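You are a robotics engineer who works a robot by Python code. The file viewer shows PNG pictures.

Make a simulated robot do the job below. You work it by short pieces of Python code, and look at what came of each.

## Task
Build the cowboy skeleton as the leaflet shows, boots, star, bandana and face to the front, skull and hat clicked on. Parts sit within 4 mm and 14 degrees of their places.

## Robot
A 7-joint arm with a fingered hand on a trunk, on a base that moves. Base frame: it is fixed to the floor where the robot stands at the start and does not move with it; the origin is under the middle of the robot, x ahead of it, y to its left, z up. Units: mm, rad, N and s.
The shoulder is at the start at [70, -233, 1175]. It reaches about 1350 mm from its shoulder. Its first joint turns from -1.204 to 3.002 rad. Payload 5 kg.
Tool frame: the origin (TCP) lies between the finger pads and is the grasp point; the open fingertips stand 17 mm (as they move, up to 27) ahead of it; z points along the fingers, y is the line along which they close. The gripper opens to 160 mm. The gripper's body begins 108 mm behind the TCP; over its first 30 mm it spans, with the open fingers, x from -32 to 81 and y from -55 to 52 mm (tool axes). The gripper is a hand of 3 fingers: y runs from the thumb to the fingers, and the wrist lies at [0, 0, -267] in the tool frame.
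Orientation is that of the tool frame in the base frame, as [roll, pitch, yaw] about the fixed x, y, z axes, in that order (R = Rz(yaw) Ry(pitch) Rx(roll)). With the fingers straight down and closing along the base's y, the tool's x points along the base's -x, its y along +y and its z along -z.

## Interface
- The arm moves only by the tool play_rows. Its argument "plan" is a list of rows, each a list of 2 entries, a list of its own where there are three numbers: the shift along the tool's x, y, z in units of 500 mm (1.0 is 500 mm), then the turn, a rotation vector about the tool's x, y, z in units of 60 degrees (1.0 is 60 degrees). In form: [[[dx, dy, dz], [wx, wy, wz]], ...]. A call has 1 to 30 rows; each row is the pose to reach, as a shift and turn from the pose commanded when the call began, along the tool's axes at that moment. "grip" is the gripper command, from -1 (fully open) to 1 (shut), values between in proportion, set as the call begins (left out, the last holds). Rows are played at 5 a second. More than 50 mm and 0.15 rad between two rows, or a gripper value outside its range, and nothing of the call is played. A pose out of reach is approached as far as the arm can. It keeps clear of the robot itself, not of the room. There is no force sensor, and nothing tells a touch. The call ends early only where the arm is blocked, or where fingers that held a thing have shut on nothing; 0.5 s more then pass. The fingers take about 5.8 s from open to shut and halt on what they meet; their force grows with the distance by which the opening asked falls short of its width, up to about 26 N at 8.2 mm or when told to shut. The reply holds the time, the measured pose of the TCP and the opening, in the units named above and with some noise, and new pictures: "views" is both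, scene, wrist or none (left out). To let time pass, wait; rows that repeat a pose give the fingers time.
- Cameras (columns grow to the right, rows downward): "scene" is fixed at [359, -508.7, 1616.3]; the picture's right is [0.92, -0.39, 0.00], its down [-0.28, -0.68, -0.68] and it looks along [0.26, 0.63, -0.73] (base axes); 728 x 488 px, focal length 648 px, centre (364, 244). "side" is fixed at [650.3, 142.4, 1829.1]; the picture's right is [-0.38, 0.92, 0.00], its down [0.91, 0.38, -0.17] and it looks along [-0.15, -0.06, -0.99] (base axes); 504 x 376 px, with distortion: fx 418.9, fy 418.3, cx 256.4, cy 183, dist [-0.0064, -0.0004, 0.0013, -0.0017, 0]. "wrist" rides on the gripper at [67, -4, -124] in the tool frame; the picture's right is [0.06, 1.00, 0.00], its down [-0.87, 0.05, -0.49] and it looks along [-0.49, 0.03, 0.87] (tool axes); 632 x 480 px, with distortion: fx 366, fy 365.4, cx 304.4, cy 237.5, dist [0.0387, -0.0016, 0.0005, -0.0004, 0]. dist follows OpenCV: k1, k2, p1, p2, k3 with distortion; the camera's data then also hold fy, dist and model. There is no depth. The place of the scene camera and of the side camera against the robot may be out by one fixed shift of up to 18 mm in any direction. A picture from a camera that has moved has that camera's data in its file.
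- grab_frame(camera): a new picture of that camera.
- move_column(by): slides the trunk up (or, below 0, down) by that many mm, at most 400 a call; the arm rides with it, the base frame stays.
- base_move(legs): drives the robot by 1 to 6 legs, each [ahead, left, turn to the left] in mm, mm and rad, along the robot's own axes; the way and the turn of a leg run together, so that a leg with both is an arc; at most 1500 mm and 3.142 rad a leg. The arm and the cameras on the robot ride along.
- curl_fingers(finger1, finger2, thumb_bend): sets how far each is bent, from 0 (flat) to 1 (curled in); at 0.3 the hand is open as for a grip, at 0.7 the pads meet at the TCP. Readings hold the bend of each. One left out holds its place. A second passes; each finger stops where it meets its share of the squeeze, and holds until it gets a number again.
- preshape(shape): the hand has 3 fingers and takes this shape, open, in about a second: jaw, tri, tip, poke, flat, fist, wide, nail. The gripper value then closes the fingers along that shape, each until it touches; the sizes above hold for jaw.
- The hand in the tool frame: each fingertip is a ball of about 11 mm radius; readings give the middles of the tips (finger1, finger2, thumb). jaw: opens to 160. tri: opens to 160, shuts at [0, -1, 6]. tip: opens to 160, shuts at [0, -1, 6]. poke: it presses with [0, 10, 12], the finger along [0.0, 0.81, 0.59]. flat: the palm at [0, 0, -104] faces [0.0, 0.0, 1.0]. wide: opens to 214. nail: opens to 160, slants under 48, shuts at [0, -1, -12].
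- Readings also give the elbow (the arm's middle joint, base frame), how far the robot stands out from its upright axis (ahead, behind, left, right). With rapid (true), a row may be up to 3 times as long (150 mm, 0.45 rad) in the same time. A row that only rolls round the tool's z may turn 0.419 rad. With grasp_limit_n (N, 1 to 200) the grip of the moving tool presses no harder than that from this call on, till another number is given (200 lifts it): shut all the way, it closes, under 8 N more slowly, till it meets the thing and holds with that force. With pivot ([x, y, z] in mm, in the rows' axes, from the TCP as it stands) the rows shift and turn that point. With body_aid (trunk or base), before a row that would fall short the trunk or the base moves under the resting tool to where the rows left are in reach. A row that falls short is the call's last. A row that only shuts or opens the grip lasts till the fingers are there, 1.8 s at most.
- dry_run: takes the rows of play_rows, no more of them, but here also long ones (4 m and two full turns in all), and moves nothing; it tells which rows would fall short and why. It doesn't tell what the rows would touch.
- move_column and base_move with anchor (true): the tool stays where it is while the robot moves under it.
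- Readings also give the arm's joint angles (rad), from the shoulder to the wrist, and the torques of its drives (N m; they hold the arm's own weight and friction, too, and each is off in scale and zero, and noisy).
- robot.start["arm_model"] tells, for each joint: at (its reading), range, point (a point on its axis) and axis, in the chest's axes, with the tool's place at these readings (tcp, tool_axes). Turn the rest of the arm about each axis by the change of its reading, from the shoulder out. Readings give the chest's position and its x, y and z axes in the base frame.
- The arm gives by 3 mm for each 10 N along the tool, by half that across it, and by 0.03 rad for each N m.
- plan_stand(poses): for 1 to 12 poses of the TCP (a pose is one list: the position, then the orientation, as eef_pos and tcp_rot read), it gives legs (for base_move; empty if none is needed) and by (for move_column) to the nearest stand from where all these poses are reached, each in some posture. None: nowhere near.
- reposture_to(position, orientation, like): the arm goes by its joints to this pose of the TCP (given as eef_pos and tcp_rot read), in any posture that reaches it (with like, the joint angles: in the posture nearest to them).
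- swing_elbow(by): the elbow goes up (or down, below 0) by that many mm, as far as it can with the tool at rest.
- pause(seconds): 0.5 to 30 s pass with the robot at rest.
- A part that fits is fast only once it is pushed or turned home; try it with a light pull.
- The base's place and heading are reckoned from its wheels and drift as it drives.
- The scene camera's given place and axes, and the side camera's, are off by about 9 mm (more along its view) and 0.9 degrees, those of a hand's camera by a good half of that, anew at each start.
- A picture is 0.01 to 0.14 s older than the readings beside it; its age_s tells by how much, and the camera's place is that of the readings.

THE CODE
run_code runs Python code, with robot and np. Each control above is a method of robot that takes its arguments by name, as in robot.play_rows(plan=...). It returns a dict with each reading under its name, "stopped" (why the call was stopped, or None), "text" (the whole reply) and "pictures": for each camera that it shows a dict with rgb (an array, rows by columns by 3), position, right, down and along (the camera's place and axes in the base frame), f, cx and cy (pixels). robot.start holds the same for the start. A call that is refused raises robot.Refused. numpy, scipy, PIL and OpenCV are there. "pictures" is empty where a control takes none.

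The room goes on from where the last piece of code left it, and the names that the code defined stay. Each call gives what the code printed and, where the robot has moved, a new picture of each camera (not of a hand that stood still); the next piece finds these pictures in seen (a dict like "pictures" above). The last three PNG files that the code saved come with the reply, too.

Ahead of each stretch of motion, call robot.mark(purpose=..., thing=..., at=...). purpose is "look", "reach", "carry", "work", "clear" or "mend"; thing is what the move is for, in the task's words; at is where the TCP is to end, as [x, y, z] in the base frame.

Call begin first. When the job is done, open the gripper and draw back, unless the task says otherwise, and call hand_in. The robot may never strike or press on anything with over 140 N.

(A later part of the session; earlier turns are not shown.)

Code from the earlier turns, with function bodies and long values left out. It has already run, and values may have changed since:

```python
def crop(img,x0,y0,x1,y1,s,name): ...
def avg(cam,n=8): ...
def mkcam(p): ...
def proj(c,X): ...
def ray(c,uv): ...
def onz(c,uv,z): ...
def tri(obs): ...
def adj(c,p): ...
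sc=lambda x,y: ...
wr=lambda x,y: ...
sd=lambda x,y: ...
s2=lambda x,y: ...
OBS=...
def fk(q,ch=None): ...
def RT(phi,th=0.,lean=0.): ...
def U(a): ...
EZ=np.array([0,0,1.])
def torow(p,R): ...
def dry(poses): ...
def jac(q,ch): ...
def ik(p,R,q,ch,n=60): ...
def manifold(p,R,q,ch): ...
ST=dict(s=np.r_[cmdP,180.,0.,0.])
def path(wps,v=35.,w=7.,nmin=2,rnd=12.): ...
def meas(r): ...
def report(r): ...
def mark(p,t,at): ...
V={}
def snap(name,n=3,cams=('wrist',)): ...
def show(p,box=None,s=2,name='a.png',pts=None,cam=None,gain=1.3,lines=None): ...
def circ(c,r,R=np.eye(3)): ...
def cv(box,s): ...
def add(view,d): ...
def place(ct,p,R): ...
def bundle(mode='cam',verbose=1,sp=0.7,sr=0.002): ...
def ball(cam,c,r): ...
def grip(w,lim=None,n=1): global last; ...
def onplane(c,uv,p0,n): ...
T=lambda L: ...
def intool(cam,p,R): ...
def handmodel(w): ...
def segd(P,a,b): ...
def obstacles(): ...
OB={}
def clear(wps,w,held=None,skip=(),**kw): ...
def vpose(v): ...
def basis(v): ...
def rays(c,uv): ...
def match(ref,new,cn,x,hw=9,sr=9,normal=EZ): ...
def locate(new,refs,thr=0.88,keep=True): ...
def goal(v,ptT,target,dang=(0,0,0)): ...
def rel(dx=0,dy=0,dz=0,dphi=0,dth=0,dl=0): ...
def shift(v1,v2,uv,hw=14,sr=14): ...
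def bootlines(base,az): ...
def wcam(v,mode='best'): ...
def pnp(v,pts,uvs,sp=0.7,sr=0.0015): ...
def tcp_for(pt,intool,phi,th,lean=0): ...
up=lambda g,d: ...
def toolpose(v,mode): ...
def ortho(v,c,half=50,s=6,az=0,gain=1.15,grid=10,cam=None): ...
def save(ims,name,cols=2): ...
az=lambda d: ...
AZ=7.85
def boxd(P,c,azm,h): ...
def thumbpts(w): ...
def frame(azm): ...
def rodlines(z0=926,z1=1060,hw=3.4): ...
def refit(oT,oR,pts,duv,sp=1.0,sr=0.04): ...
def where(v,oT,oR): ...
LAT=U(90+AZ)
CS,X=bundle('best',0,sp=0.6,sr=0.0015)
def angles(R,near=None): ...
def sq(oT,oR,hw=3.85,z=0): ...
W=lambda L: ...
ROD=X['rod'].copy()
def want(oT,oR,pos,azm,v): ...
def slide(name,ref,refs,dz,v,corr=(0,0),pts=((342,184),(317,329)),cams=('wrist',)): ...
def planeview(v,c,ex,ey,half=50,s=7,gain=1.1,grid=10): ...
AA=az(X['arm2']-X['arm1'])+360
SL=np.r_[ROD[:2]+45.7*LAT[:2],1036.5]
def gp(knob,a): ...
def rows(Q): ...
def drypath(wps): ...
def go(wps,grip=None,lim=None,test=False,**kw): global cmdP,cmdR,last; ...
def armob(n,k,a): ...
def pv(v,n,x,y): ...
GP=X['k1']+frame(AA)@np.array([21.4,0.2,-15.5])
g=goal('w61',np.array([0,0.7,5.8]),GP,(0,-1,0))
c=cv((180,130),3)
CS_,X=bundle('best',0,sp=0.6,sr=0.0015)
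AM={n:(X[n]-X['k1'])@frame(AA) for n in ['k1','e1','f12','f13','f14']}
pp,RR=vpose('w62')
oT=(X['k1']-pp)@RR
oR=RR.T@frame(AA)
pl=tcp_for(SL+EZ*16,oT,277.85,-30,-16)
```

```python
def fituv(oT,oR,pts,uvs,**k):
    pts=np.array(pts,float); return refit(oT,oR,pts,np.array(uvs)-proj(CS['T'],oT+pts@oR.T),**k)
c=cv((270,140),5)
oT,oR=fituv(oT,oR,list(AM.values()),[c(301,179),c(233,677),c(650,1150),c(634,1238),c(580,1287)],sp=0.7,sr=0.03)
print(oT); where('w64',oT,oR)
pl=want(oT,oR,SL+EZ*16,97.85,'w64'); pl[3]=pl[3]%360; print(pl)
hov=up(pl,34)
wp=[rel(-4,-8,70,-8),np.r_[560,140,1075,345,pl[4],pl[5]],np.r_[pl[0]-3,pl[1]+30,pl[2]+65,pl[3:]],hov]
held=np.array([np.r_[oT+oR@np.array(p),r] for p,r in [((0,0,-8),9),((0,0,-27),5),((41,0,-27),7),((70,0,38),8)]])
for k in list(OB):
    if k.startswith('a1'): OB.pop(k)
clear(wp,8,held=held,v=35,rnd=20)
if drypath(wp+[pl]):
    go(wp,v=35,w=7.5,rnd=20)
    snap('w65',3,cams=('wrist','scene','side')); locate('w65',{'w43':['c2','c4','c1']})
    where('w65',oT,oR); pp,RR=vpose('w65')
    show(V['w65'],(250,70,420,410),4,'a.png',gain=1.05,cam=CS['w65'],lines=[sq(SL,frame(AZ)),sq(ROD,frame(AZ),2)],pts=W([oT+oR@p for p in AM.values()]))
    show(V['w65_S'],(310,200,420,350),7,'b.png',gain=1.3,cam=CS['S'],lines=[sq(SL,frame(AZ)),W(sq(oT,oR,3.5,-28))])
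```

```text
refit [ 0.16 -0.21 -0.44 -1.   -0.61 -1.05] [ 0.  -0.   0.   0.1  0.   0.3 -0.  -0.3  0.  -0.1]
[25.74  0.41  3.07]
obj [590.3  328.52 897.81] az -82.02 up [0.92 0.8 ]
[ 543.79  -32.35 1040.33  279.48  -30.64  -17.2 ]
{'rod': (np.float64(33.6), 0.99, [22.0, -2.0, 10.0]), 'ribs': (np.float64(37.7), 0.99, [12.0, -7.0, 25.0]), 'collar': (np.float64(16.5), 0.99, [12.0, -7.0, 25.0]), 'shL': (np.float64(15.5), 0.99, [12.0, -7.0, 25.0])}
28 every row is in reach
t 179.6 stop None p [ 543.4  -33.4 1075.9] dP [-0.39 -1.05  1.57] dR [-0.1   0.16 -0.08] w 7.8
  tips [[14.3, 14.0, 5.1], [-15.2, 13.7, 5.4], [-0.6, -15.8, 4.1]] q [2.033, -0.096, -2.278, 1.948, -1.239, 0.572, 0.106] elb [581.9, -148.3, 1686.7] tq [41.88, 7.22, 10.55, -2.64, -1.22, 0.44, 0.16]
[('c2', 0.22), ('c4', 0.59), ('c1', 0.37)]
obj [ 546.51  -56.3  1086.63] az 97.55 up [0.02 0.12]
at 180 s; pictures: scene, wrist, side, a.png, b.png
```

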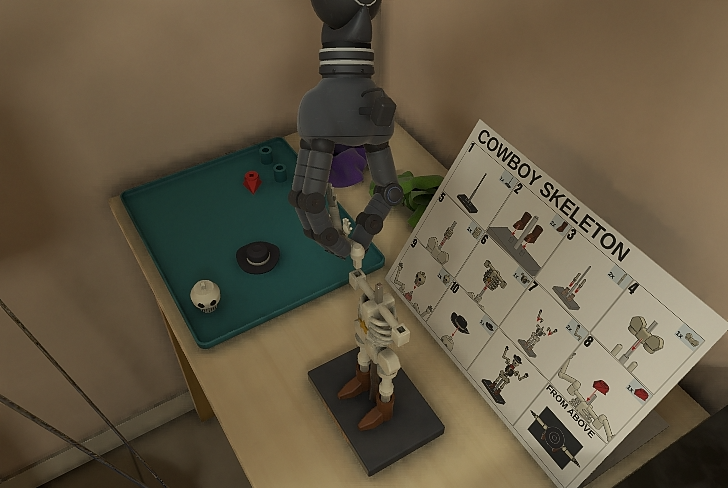

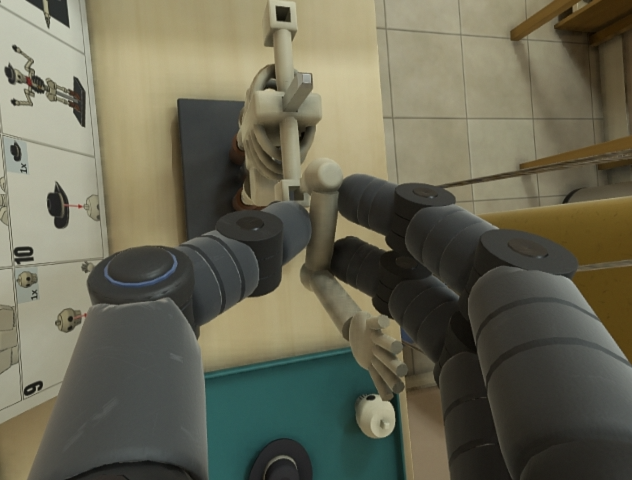

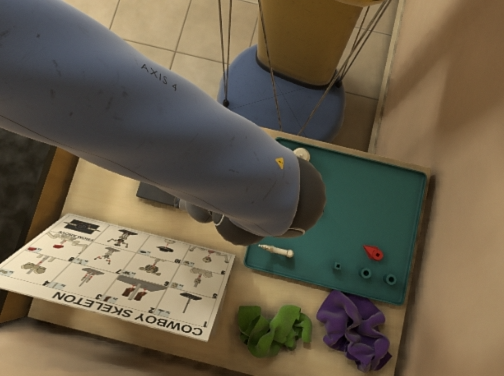

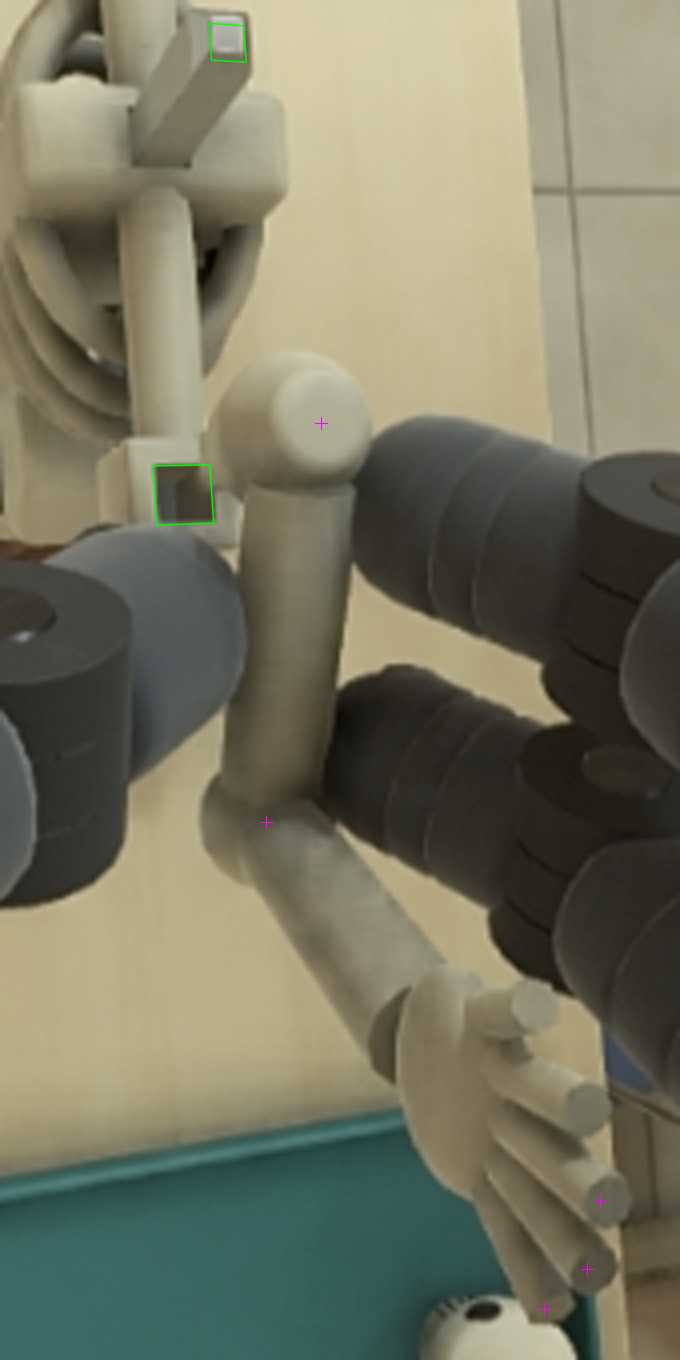

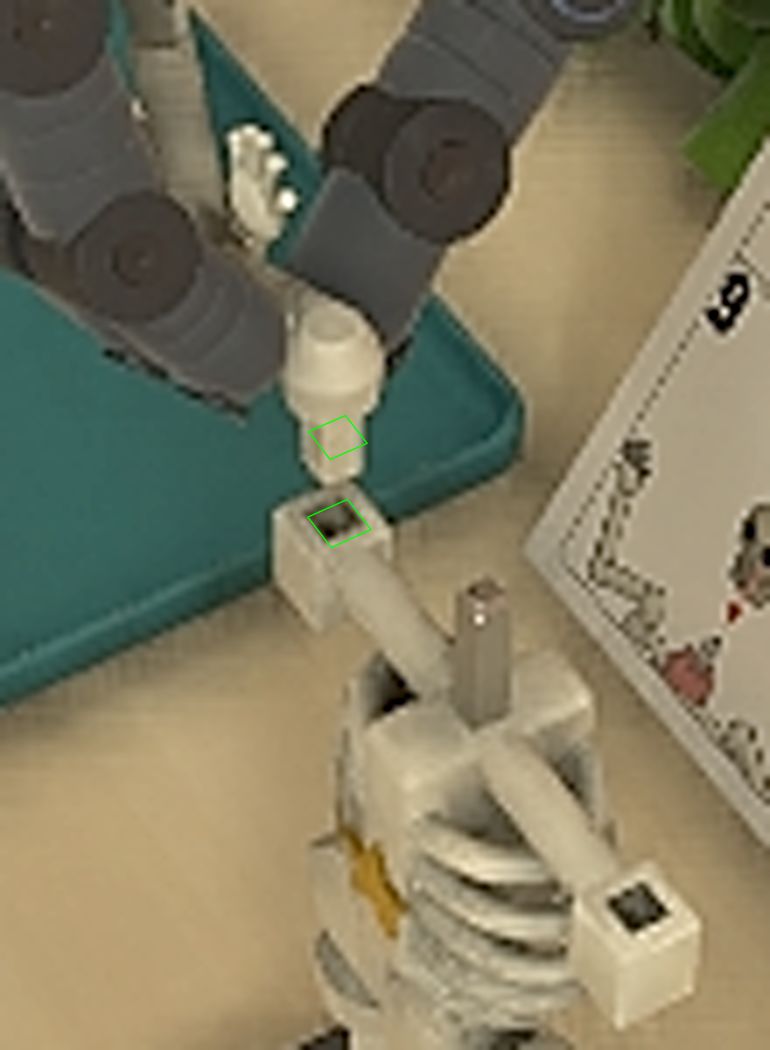

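```python
c=cv((250,70),4); add('w65',{'rod':c(226,34),'sL':c(183,493),'sR':(283.5,13.8)})
oT,oR=fituv(oT,oR,list(AM.values()),[c(321,423),c(267,822),c(605,1200),c(591,1269),c(548,1308)],sp=0.3,sr=0.02)
c=cv((230,60),4); add('w60',{'sL':c(405,227),'sR':c(339,758),'rod':c(368,711)})
c=cv((310,200),7); add('S',{'sL':c(336,519),'sR':c(638,907)})
CS_,X=bundle('best',0,sp=0.6,sr=0.0015); CS.update(CS_)
for n in ['sL','sR','rod']: print(n,X[n],[(k,(proj(CS[k],X[n])[0]-uv).round(1).tolist()) for k,uv in OBS[n].items()][-4:])
where('w65',oT,oR)
t=want(oT,oR,X['sL']+EZ*38.5,97.85,'w65'); print(t-ST['s'])
go([t],v=6,rnd=0)
snap('w66',3,cams=('wrist','scene')); locate('w66',{'w65':['rod','c3']},keep=False)
print(where('w66',oT,oR)-X['sL']); pp,RR=vpose('w66')
show(V['w66'],(270,140,360,230),9,'a.png',gain=1.05,cam=CS['w66'],lines=[sq(X['sL'],frame(AZ)),W(sq(oT,oR,2,-35))],pts=W([oT]))
show(V['w66_S'],(330,230,390,300),12,'b.png',gain=1.3)
```

```text
refit [ 0.    0.02  0.01 -0.19  0.    0.16] [ 0.  -0.  -0.  -0.  -0.2  0.1  0.1 -0.1  0.   0.1]
best cost 81.76222767540933
sL [ 546.83  -55.79 1037.23] [('w65', [0.1, -0.1]), ('w60', [0.1, -0.1]), ('S', [0.1, -0.1])]
sR [ 559.8  -146.82 1037.37] [('w65', [-0.0, 0.2]), ('w60', [-0.1, 0.2]), ('S', [0.2, 0.1])]
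rod [ 553.21 -101.59 1066.93] [('w43', [-0.2, -0.0]), ('w48', [-0.1, -0.0]), ('w65', [-0.0, 0.1]), ('w60', [0.0, 0.0])]
obj [ 546.17  -55.91 1086.26] az 97.71 up [-0.16  0.08]
[  0.57   0.13 -10.49   0.23   0.1   -0.17]
t 181.2 stop None p [ 541.9  -31.5 1066.6] dP [-2.45  0.73  2.77] dR [-0.18 -0.01 -0.22] w 7.8
  tips [[14.3, 14.0, 5.1], [-15.2, 13.7, 5.4], [-0.6, -15.8, 4.1]] q [2.018, -0.101, -2.283, 1.941, -1.237, 0.56, 0.11] elb [580.0, -147.5, 1673.1] tq [41.85, 5.8, 11.21, -3.21, -1.35, 0.62, 0.27]
[('rod', 0.95), ('c3', 1.0)]
pnp [ 0.22 -0.09  0.25  0.03 -0.03  0.02] [[0.1, -0.1], [-0.2, 0.1]]
obj [ 546.15  -55.69 1076.67] az 97.73 up [-0.2   0.07]
[-0.68  0.1  39.44]
at 181 s; pictures: scene, wrist, side, a.png, b.png
```

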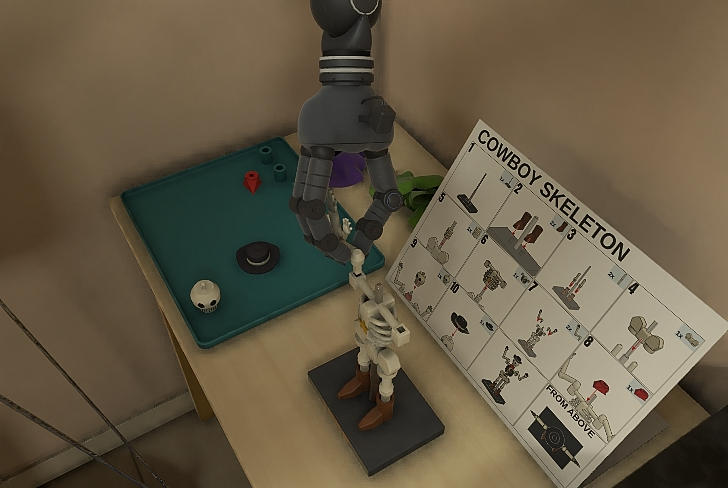

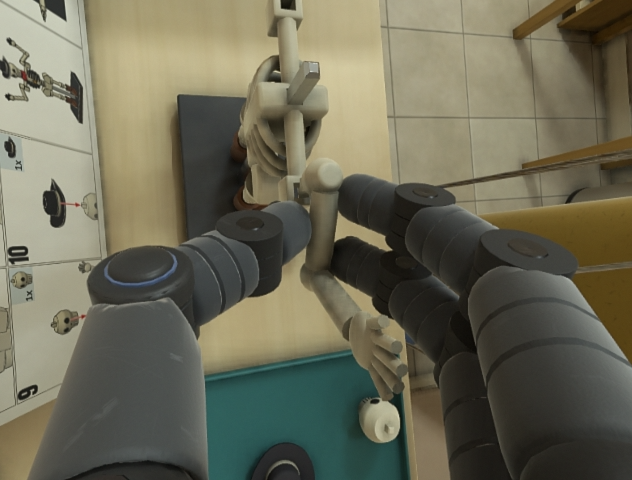

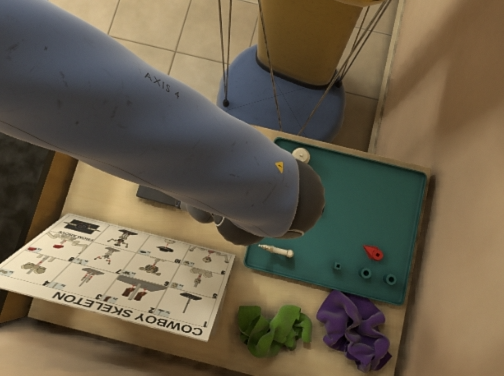

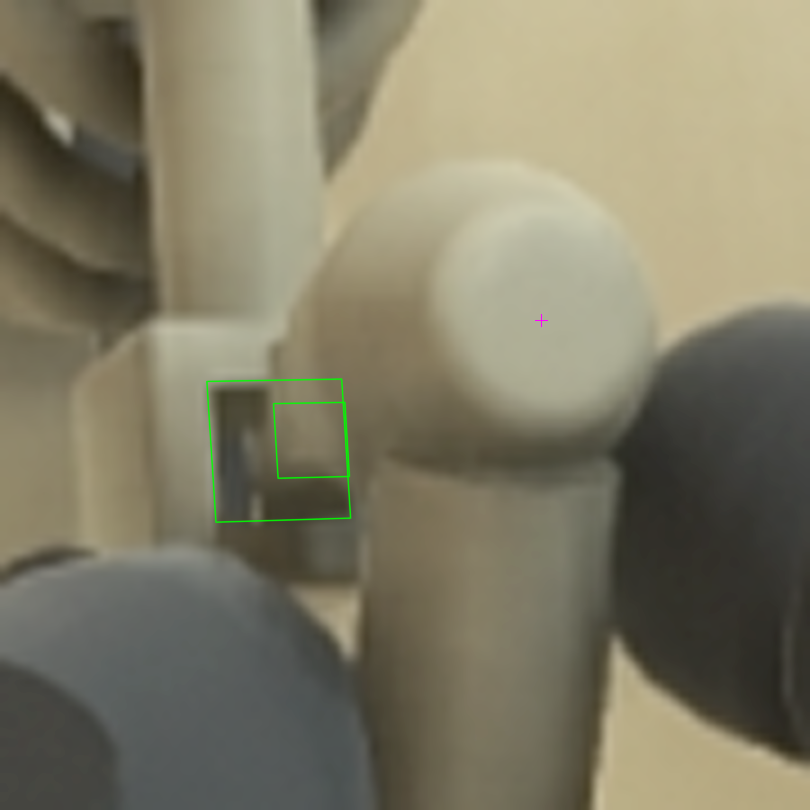

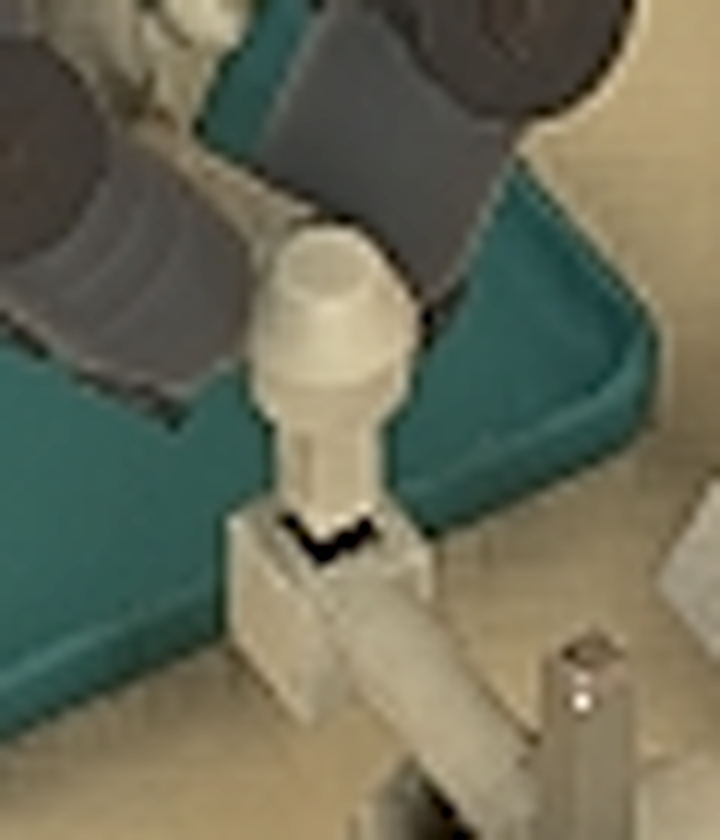

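```python
go([rel(0.4,0.1,-3),rel(0.4,0.1,-17)],v=3,rnd=0)
snap('w67',2,cams=('wrist','scene')); locate('w67',{'w66':['rod','c3']},keep=False)
print(where('w67',oT,oR)-X['sL'],[shift('w66','w67',q,hw=9) for q in [(330,176),(375,345)]])
show(V['w67'],(270,140,420,410),4,'a.png',gain=1.05)
show(V['w67_S'],(330,230,390,300),12,'b.png',gain=1.3)
```

```text
t 183.2 stop None p [ 543.4  -31.9 1049. ] dP [-1.35  0.23  2.17] dR [-0.18 -0.01 -0.22] w 8.2
  tips [[14.3, 14.0, 5.1], [-14.8, 14.0, 5.7], [-0.6, -15.8, 4.1]] q [1.991, -0.108, -2.297, 1.927, -1.232, 0.539, 0.113] elb [585.6, -145.7, 1660.8] tq [42.59, 5.05, 11.14, -3.4, -1.48, 0.4, 0.29]
[('rod', 0.91), ('c3', 1.0)]
pnp [ 0.05  0.07  0.11  0.   -0.03  0.01] [[0.0, 0.0], [-0.1, 0.0]]
obj [ 546.85  -55.5  1059.31] az 97.72 up [-0.2  0.1]
[ 0.02  0.29 22.09] [(array([ 0.25, -0.25]), 1.0), (array([-3.  , -0.75]), 0.93)]
at 183 s; pictures: scene, wrist, side, a.png, b.png
```

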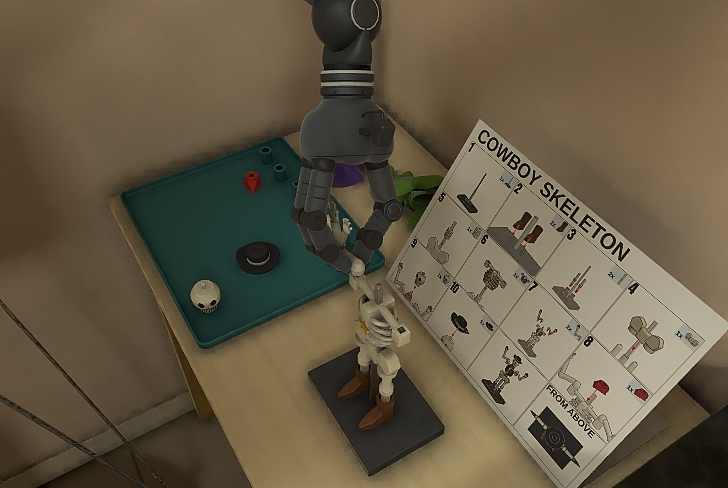

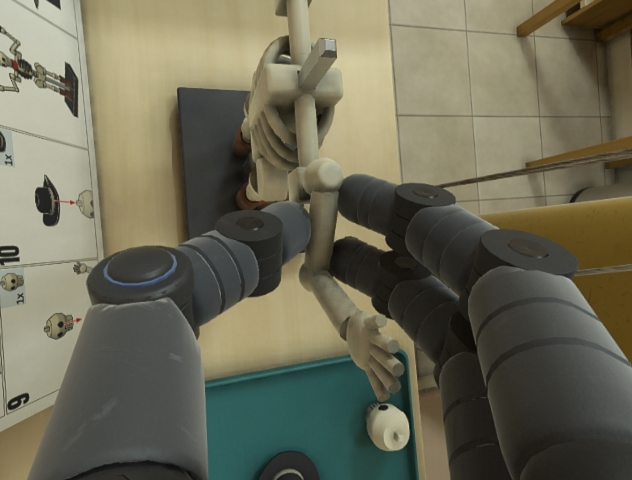

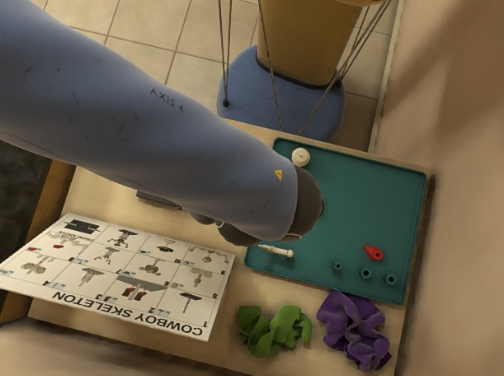

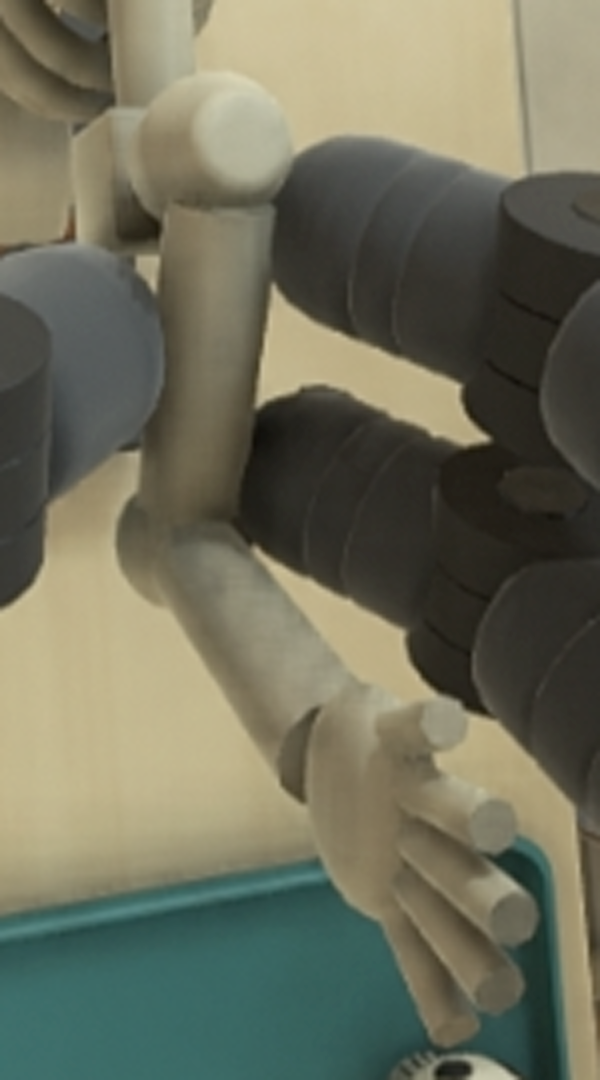

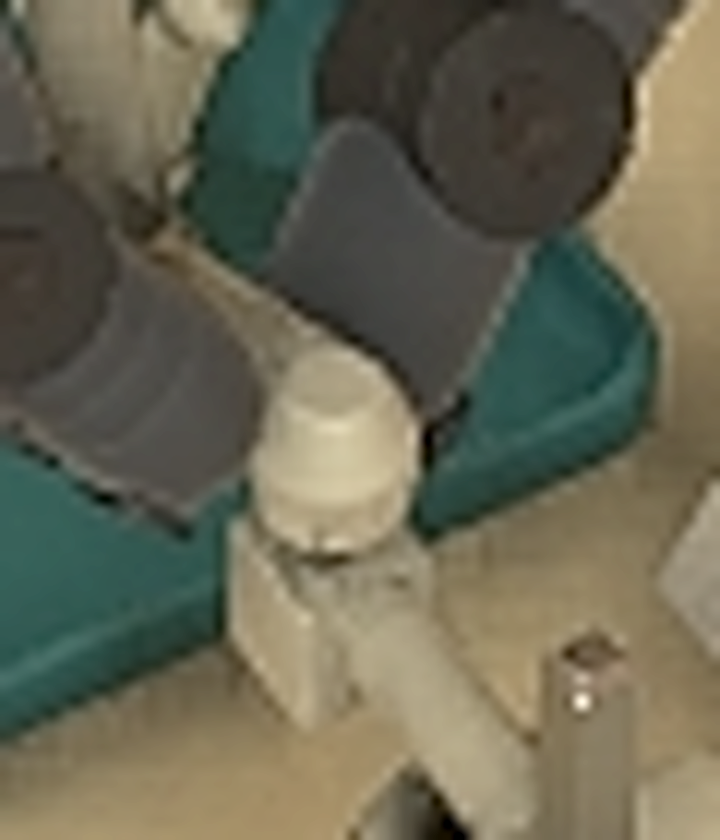

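```python
c=cv((270,140),5)
for z in (842,843,844,845,846):
    print(z,[((onz(CS['w64'],c(*q),z)-X['k1'])@frame(AA)).round(1).tolist() for q in [(107,213),(109,282)]])
go([rel(-0.1,0,-6.2)],v=2,rnd=0)
snap('w68',2,cams=('wrist','scene')); locate('w68',{'w67':['rod','c3']},keep=False)
print(where('w68',oT,oR)-X['sL'],[shift('w67','w68',q,hw=9) for q in [(330,176),(375,345)]])
show(V['w68'],(270,140,420,410),4,'a.png',gain=1.05)
show(V['w68_S'],(330,230,390,300),12,'b.png',gain=1.3)
```

```text
842 [[-5.4, -1.9, -19.9], [2.0, -2.2, -19.9]]
843 [[-5.3, -2.2, -18.9], [2.1, -2.5, -18.9]]
844 [[-5.1, -2.4, -17.9], [2.2, -2.7, -17.9]]
845 [[-5.0, -2.7, -16.9], [2.3, -3.0, -16.9]]
846 [[-4.8, -2.9, -15.9], [2.4, -3.2, -15.9]]
t 184.9 stop None p [ 543.7  -31.3 1041.9] dP [-0.95  0.83  1.27] dR [-0.18 -0.01 -0.22] w 8.2
  tips [[14.3, 14.0, 5.1], [-14.8, 14.0, 5.7], [-0.6, -15.8, 4.1]] q [1.981, -0.11, -2.3, 1.922, -1.23, 0.532, 0.115] elb [587.3, -145.2, 1655.7] tq [42.57, 5.69, 11.11, -3.53, -1.55, 0.56, 0.19]
[('rod', 0.93), ('c3', 1.0)]
pnp [-0.21  0.24  0.1   0.01 -0.02  0.01] [[0.1, 0.0], [-0.1, 0.1]]
obj [ 546.73  -55.01 1052.83] az 97.72 up [-0.19  0.09]
[-0.09  0.79 15.61] [(array([0., 0.]), 1.0), (array([0.  , 0.25]), 0.98)]
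at 185 s; pictures: scene, wrist, side, a.png, b.png
```

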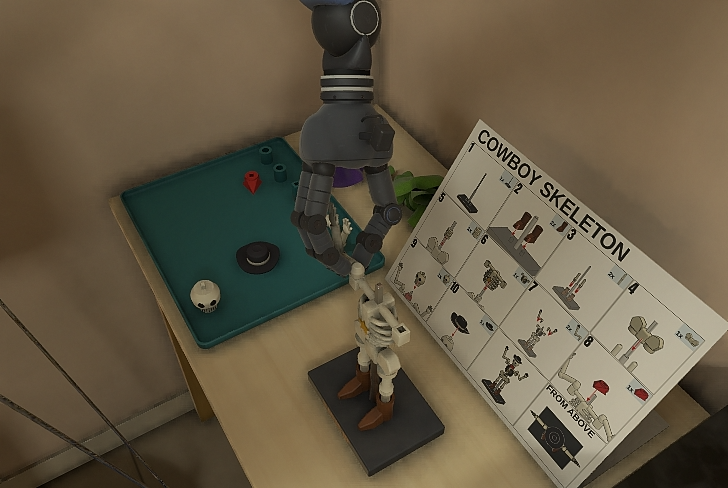

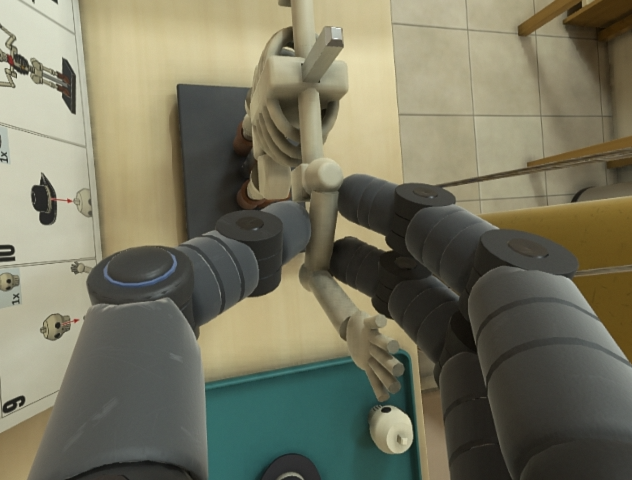

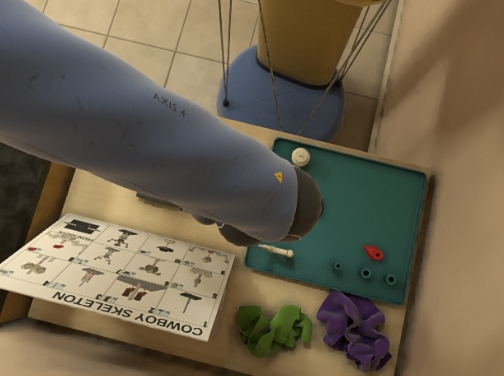

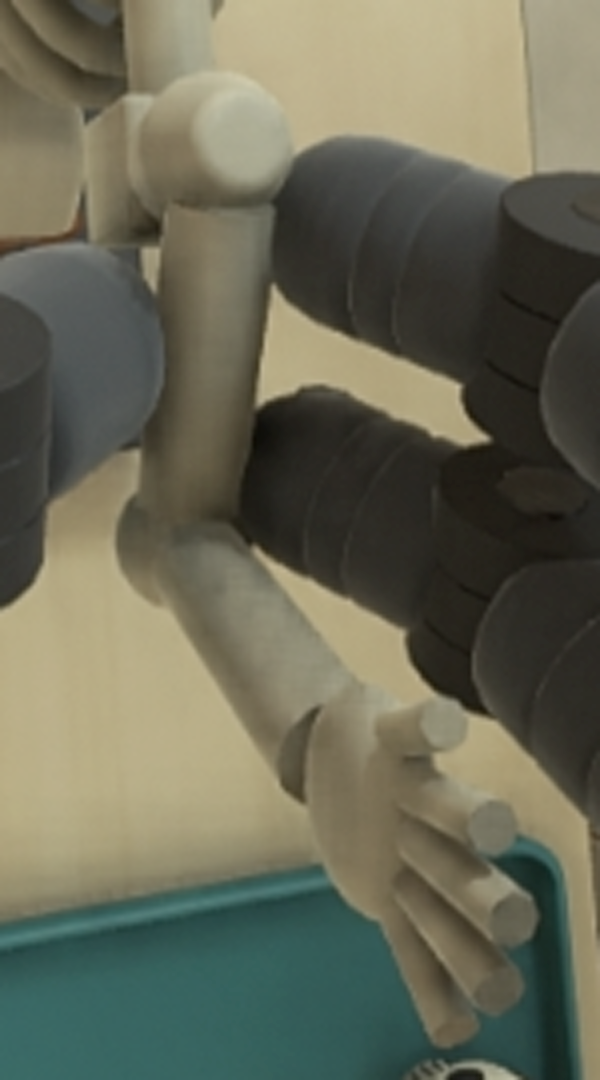

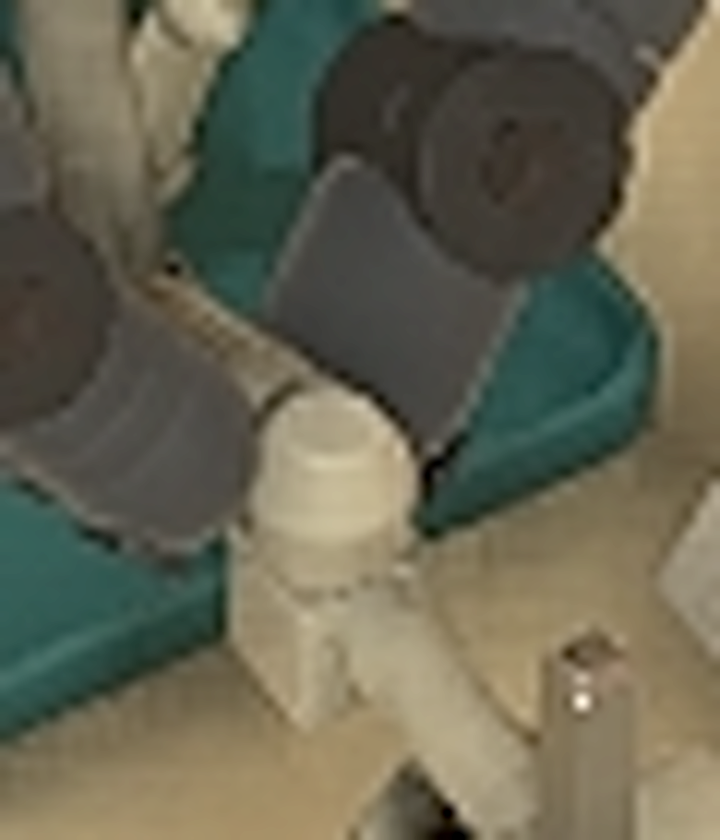

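```python
go([rel(0,-0.2,-1.2)],v=2,rnd=0)
snap('w69',2,cams=('wrist','scene')); print([shift('w68','w69',q,hw=9) for q in [(330,176),(375,345),(333,38)]])
mark('clear','arm',rel(0,0,70)); grip(44,n=2)
snap('w70',3,cams=('wrist','scene')); print([shift('w69','w70',q,hw=9) for q in [(330,176),(375,345),(333,38)]],shift('w69_S','w70_S',(357.5,267),hw=4,sr=5))
locate('w70',{'w68':['rod','c3']},keep=False)
show(V['w70'],(270,140,420,410),4,'a.png',gain=1.05)
show(V['w70_S'],(320,210,400,300),11,'b.png',gain=1.3)
```

```text
t 185.6 stop None p [ 542.3  -31.9 1043.3] dP [-2.35  0.43  3.87] dR [-0.18 -0.01 -0.22] w 8.4
  tips [[14.3, 14.0, 5.1], [-14.8, 14.0, 5.7], [-0.6, -15.8, 4.1]] q [1.979, -0.11, -2.302, 1.922, -1.23, 0.531, 0.113] elb [590.3, -144.5, 1652.7] tq [41.07, 6.1, 10.07, -2.66, -1.2, 0.34, 0.07]
[(array([0.5, 0.5]), 0.99), (array([0.75, 1.5 ]), 0.97), (array([ 1.  , -1.25]), 0.96)]
t 187.2 stop None p [ 542.3  -32.3 1042.8] dP [-2.35  0.03  3.37] dR [-0.18 -0.01 -0.22] w 43.4
  tips [[14.8, 31.9, 5.9], [-14.7, 32.6, 5.7], [0.2, -34.5, 4.7]] q [1.979, -0.11, -2.302, 1.922, -1.23, 0.531, 0.113] elb [590.3, -144.5, 1652.7] tq [42.3, 5.15, 10.9, -3.12, -1.42, 0.47, 0.23]
  bend [0.59, 0.59, 0.59]
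[(array([0.5, 3.5]), 0.99), (array([2.5, 8. ]), 0.93), (array([0.5 , 0.25]), 0.98)] (array([-0.25, -0.75]), 0.89)
[('rod', 0.97), ('c3', 1.0)]
pnp [ 0.35  0.48 -0.51  0.    0.01  0.  ] [[-0.1, 0.1], [0.0, -0.0]]
at 187 s; pictures: scene, wrist, side, a.png, b.png
```

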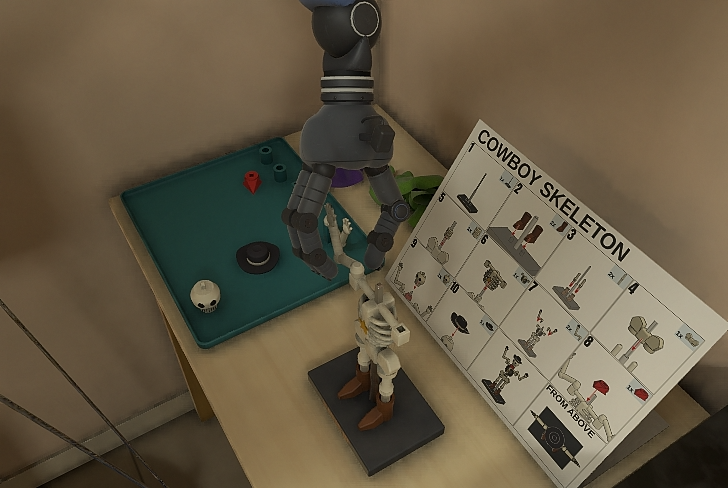

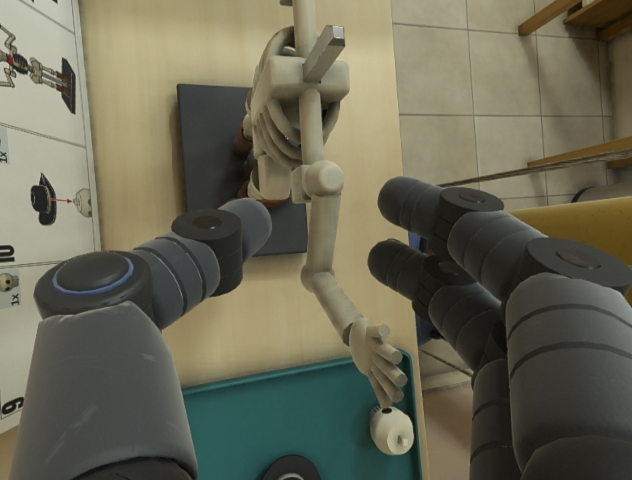

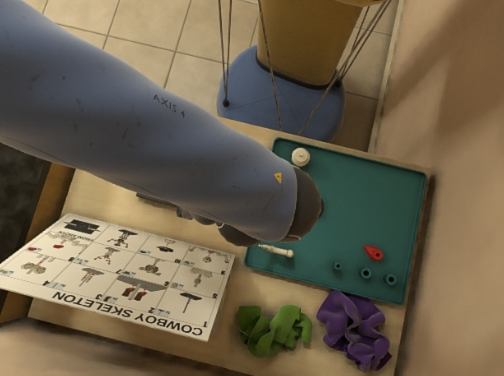

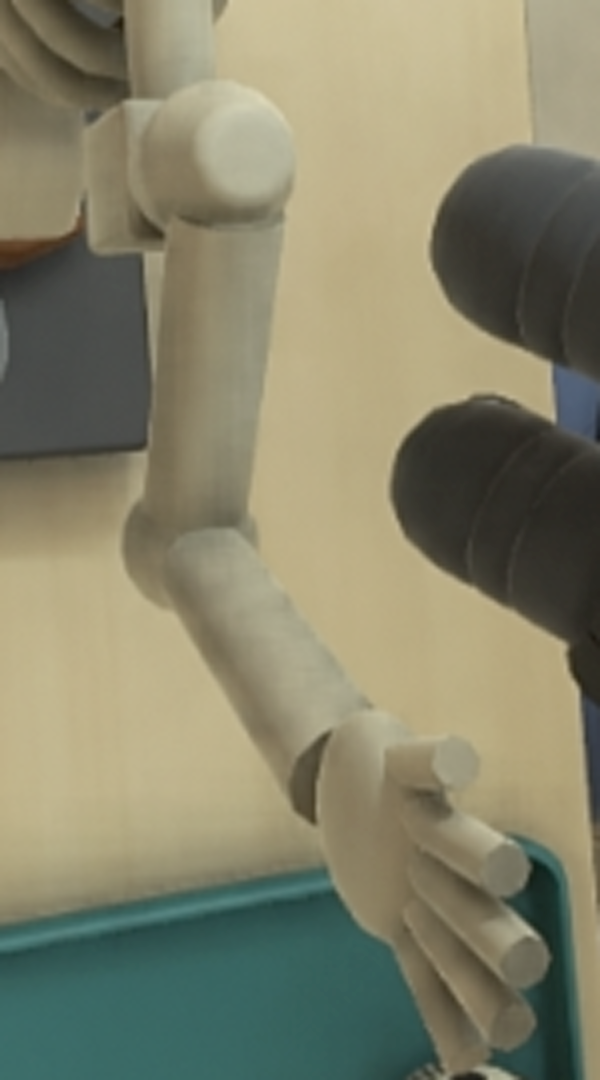

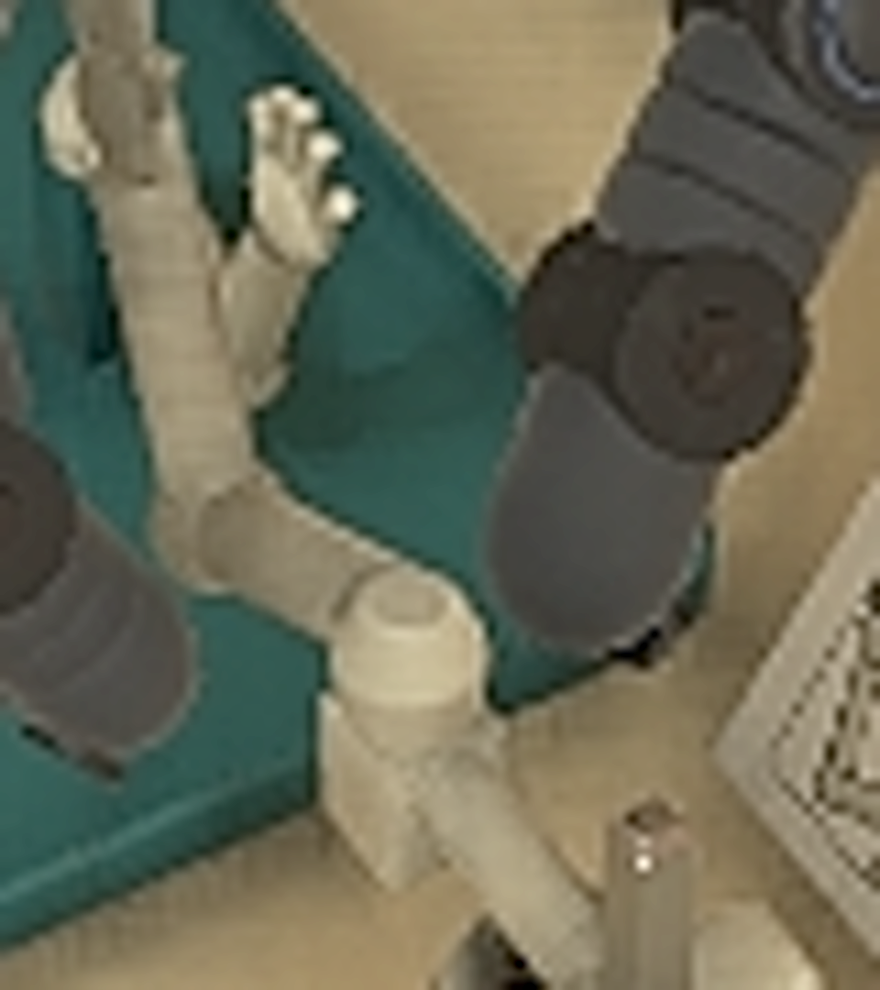

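```python
armob('aL',X['sL']+EZ*7.5+LAT*0.5,97.85)
GP=X['k2']*[1,1,0]+[0,0,861.6]+frame(AA)@np.array([21.4,0,-15.5])
g=tcp_for(GP,[0,0.3,5.6],279,30,-12); hov=g+[2,0,42,0,0,0]
pl=tcp_for(X['sR']+EZ*15.3+frame(277.85)@np.array([21.4,0,-15.5]),[0,0.3,5.6],277.85,30,-12)
t1=rel(3,12,75)
wp=[t1,np.r_[575,90,1125,279,-12,-15],np.r_[610,200,1020,279,25,-12],np.r_[hov[:2],945,hov[3:]],hov]
clear(wp+[g],43,v=35,rnd=18)
drypath(wp+[g,up(g,60),np.r_[610,170,1100,g[3:]],np.r_[590,30,1170,g[3:]],up(pl,100),pl]); print(g,pl)
```

```text
{'ribs': (np.float64(34.9), 0.0, [0.0, -34.0, 5.0]), 'collar': (np.float64(18.6), 0.0, [0.0, -34.0, 5.0]), 'shL': (np.float64(15.5), 0.0, [0.0, -34.0, 5.0]), 'a2k': (np.float64(14.1), 0.99, [-15.0, 32.0, 6.0]), 'a2u': (np.float64(14.3), 0.99, [-15.0, 32.0, 6.0]), 'a2f': (np.float64(15.3), 0.99, [15.0, 32.0, 6.0]), 'a2h': (np.float64(20.2), 0.99, [15.0, 49.0, -77.0]), 'a2h2': (np.float64(18.1), 0.99, [15.0, 49.0, -77.0]), 'aLk': (np.float64(14.8), 0.0, [15.0, 32.0, 6.0]), 'aLu': (np.float64(14.5), 0.04, [0.0, -34.0, 5.0]), 'aLf': (np.float64(16.9), 0.0, [-15.0, 32.0, 6.0]), 'aLh': (np.float64(10.7), 0.18, [-15.0, 32.0, 6.0]), 'aLh2': (np.float64(15.8), 0.0, [-15.0, 51.0, -72.0]), 'leaflet': (np.float64(33.4), 0.99, [0.0, -19.0, -135.0])}
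30 every row is in reach
[613.57 192.38 849.19 279.    30.   -12.  ] [ 564.24 -170.21 1040.26  277.85   30.    -12.  ]
at 187 s; pictures: scene, wrist, side
```

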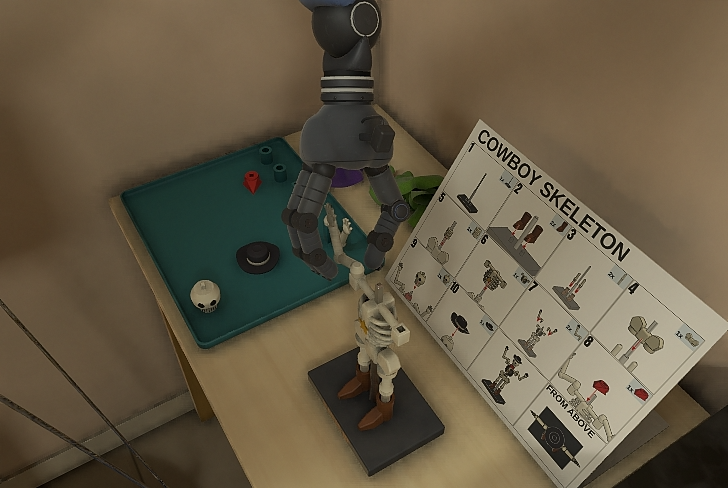

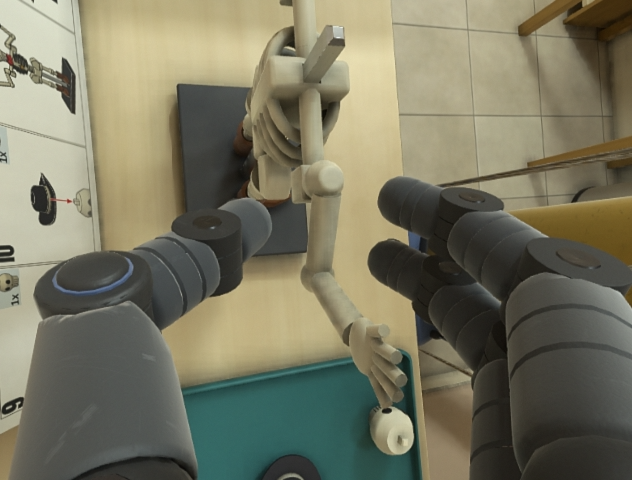

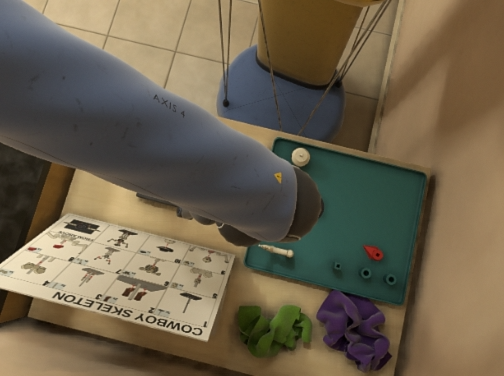

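```python
g=tcp_for(GP,[0,0.3,5.6],279,30,-10); hov=g+[2,0,42,0,0,0]
t1=rel(0,10,72); mark('clear','arm',t1); go([t1],v=24,rnd=0)
snap('w71',2,cams=('wrist','scene'))
wp=[np.r_[560,70,1135,279,-16,-14],np.r_[607,200,1020,279,25,-10],np.r_[hov[:2],945,hov[3:]],hov]
clear(wp+[g],43,v=35,rnd=18)
mark('reach','arm',g); go(wp,v=35,rnd=18)
snap('w72',3,cams=('wrist','scene','side')); locate('w72',{'w49':['band','bandtip']})
show(V['w72'],(180,100,480,400),3,'a.png',cam=CS['w72'],pts=[X['k2']+frame(AA)@p for p in AM.values()]+[X['band'],X['bandtip']],gain=1.1)
show(V['w71_S'],(300,180,420,350),6,'b.png',gain=1.3)
```

```text
t 189.0 stop None p [ 542.5  -21.9 1113.8] dP [-2.15  0.43  2.37] dR [ 0.01 -0.08 -0.22] w 43.7
  tips [[14.8, 31.9, 5.9], [-15.0, 33.4, 6.2], [0.2, -34.5, 4.7]] q [2.084, -0.091, -2.238, 1.953, -1.267, 0.623, 0.089] elb [565.7, -152.2, 1707.8] tq [39.96, 8.1, 10.97, -4.09, -1.33, 0.46, 0.17]
{'a2k': (np.float64(14.0), 0.98, [-15.0, 32.0, 6.0]), 'a2u': (np.float64(14.4), 0.98, [-15.0, 32.0, 6.0]), 'a2f': (np.float64(15.6), 0.98, [15.0, 32.0, 6.0]), 'a2h': (np.float64(21.3), 0.81, [15.0, 32.0, 6.0]), 'a2h2': (np.float64(20.2), 0.98, [15.0, 49.0, -77.0]), 'aLf': (np.float64(28.6), 0.05, [-15.0, 32.0, 6.0]), 'aLh': (np.float64(16.6), 0.06, [-15.0, 32.0, 6.0]), 'aLh2': (np.float64(21.3), 0.09, [-15.0, 32.0, 6.0]), 'leaflet': (np.float64(33.0), 0.98, [0.0, -25.0, -135.0])}
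t 192.3 stop None p [614.5 191.  893. ] dP [-0.89 -1.33  1.77] dR [-0.08 -0.11  0.16] w 43.7
  tips [[14.8, 31.9, 5.9], [-15.0, 33.4, 6.2], [0.2, -34.5, 4.7]] q [1.578, 0.218, -2.147, 1.723, -0.543, 0.218, -0.264] elb [625.1, -324.5, 1442.4] tq [46.75, -0.81, 18.5, 1.68, 1.73, 0.38, 0.21]
[('band', 0.84), ('bandtip', 0.9)]
pnp [ 0.38  0.46  0.52  0.03  0.   -0.03] [[-0.1, 0.2]]
at 192 s; pictures: scene, wrist, side, a.png, b.png
```

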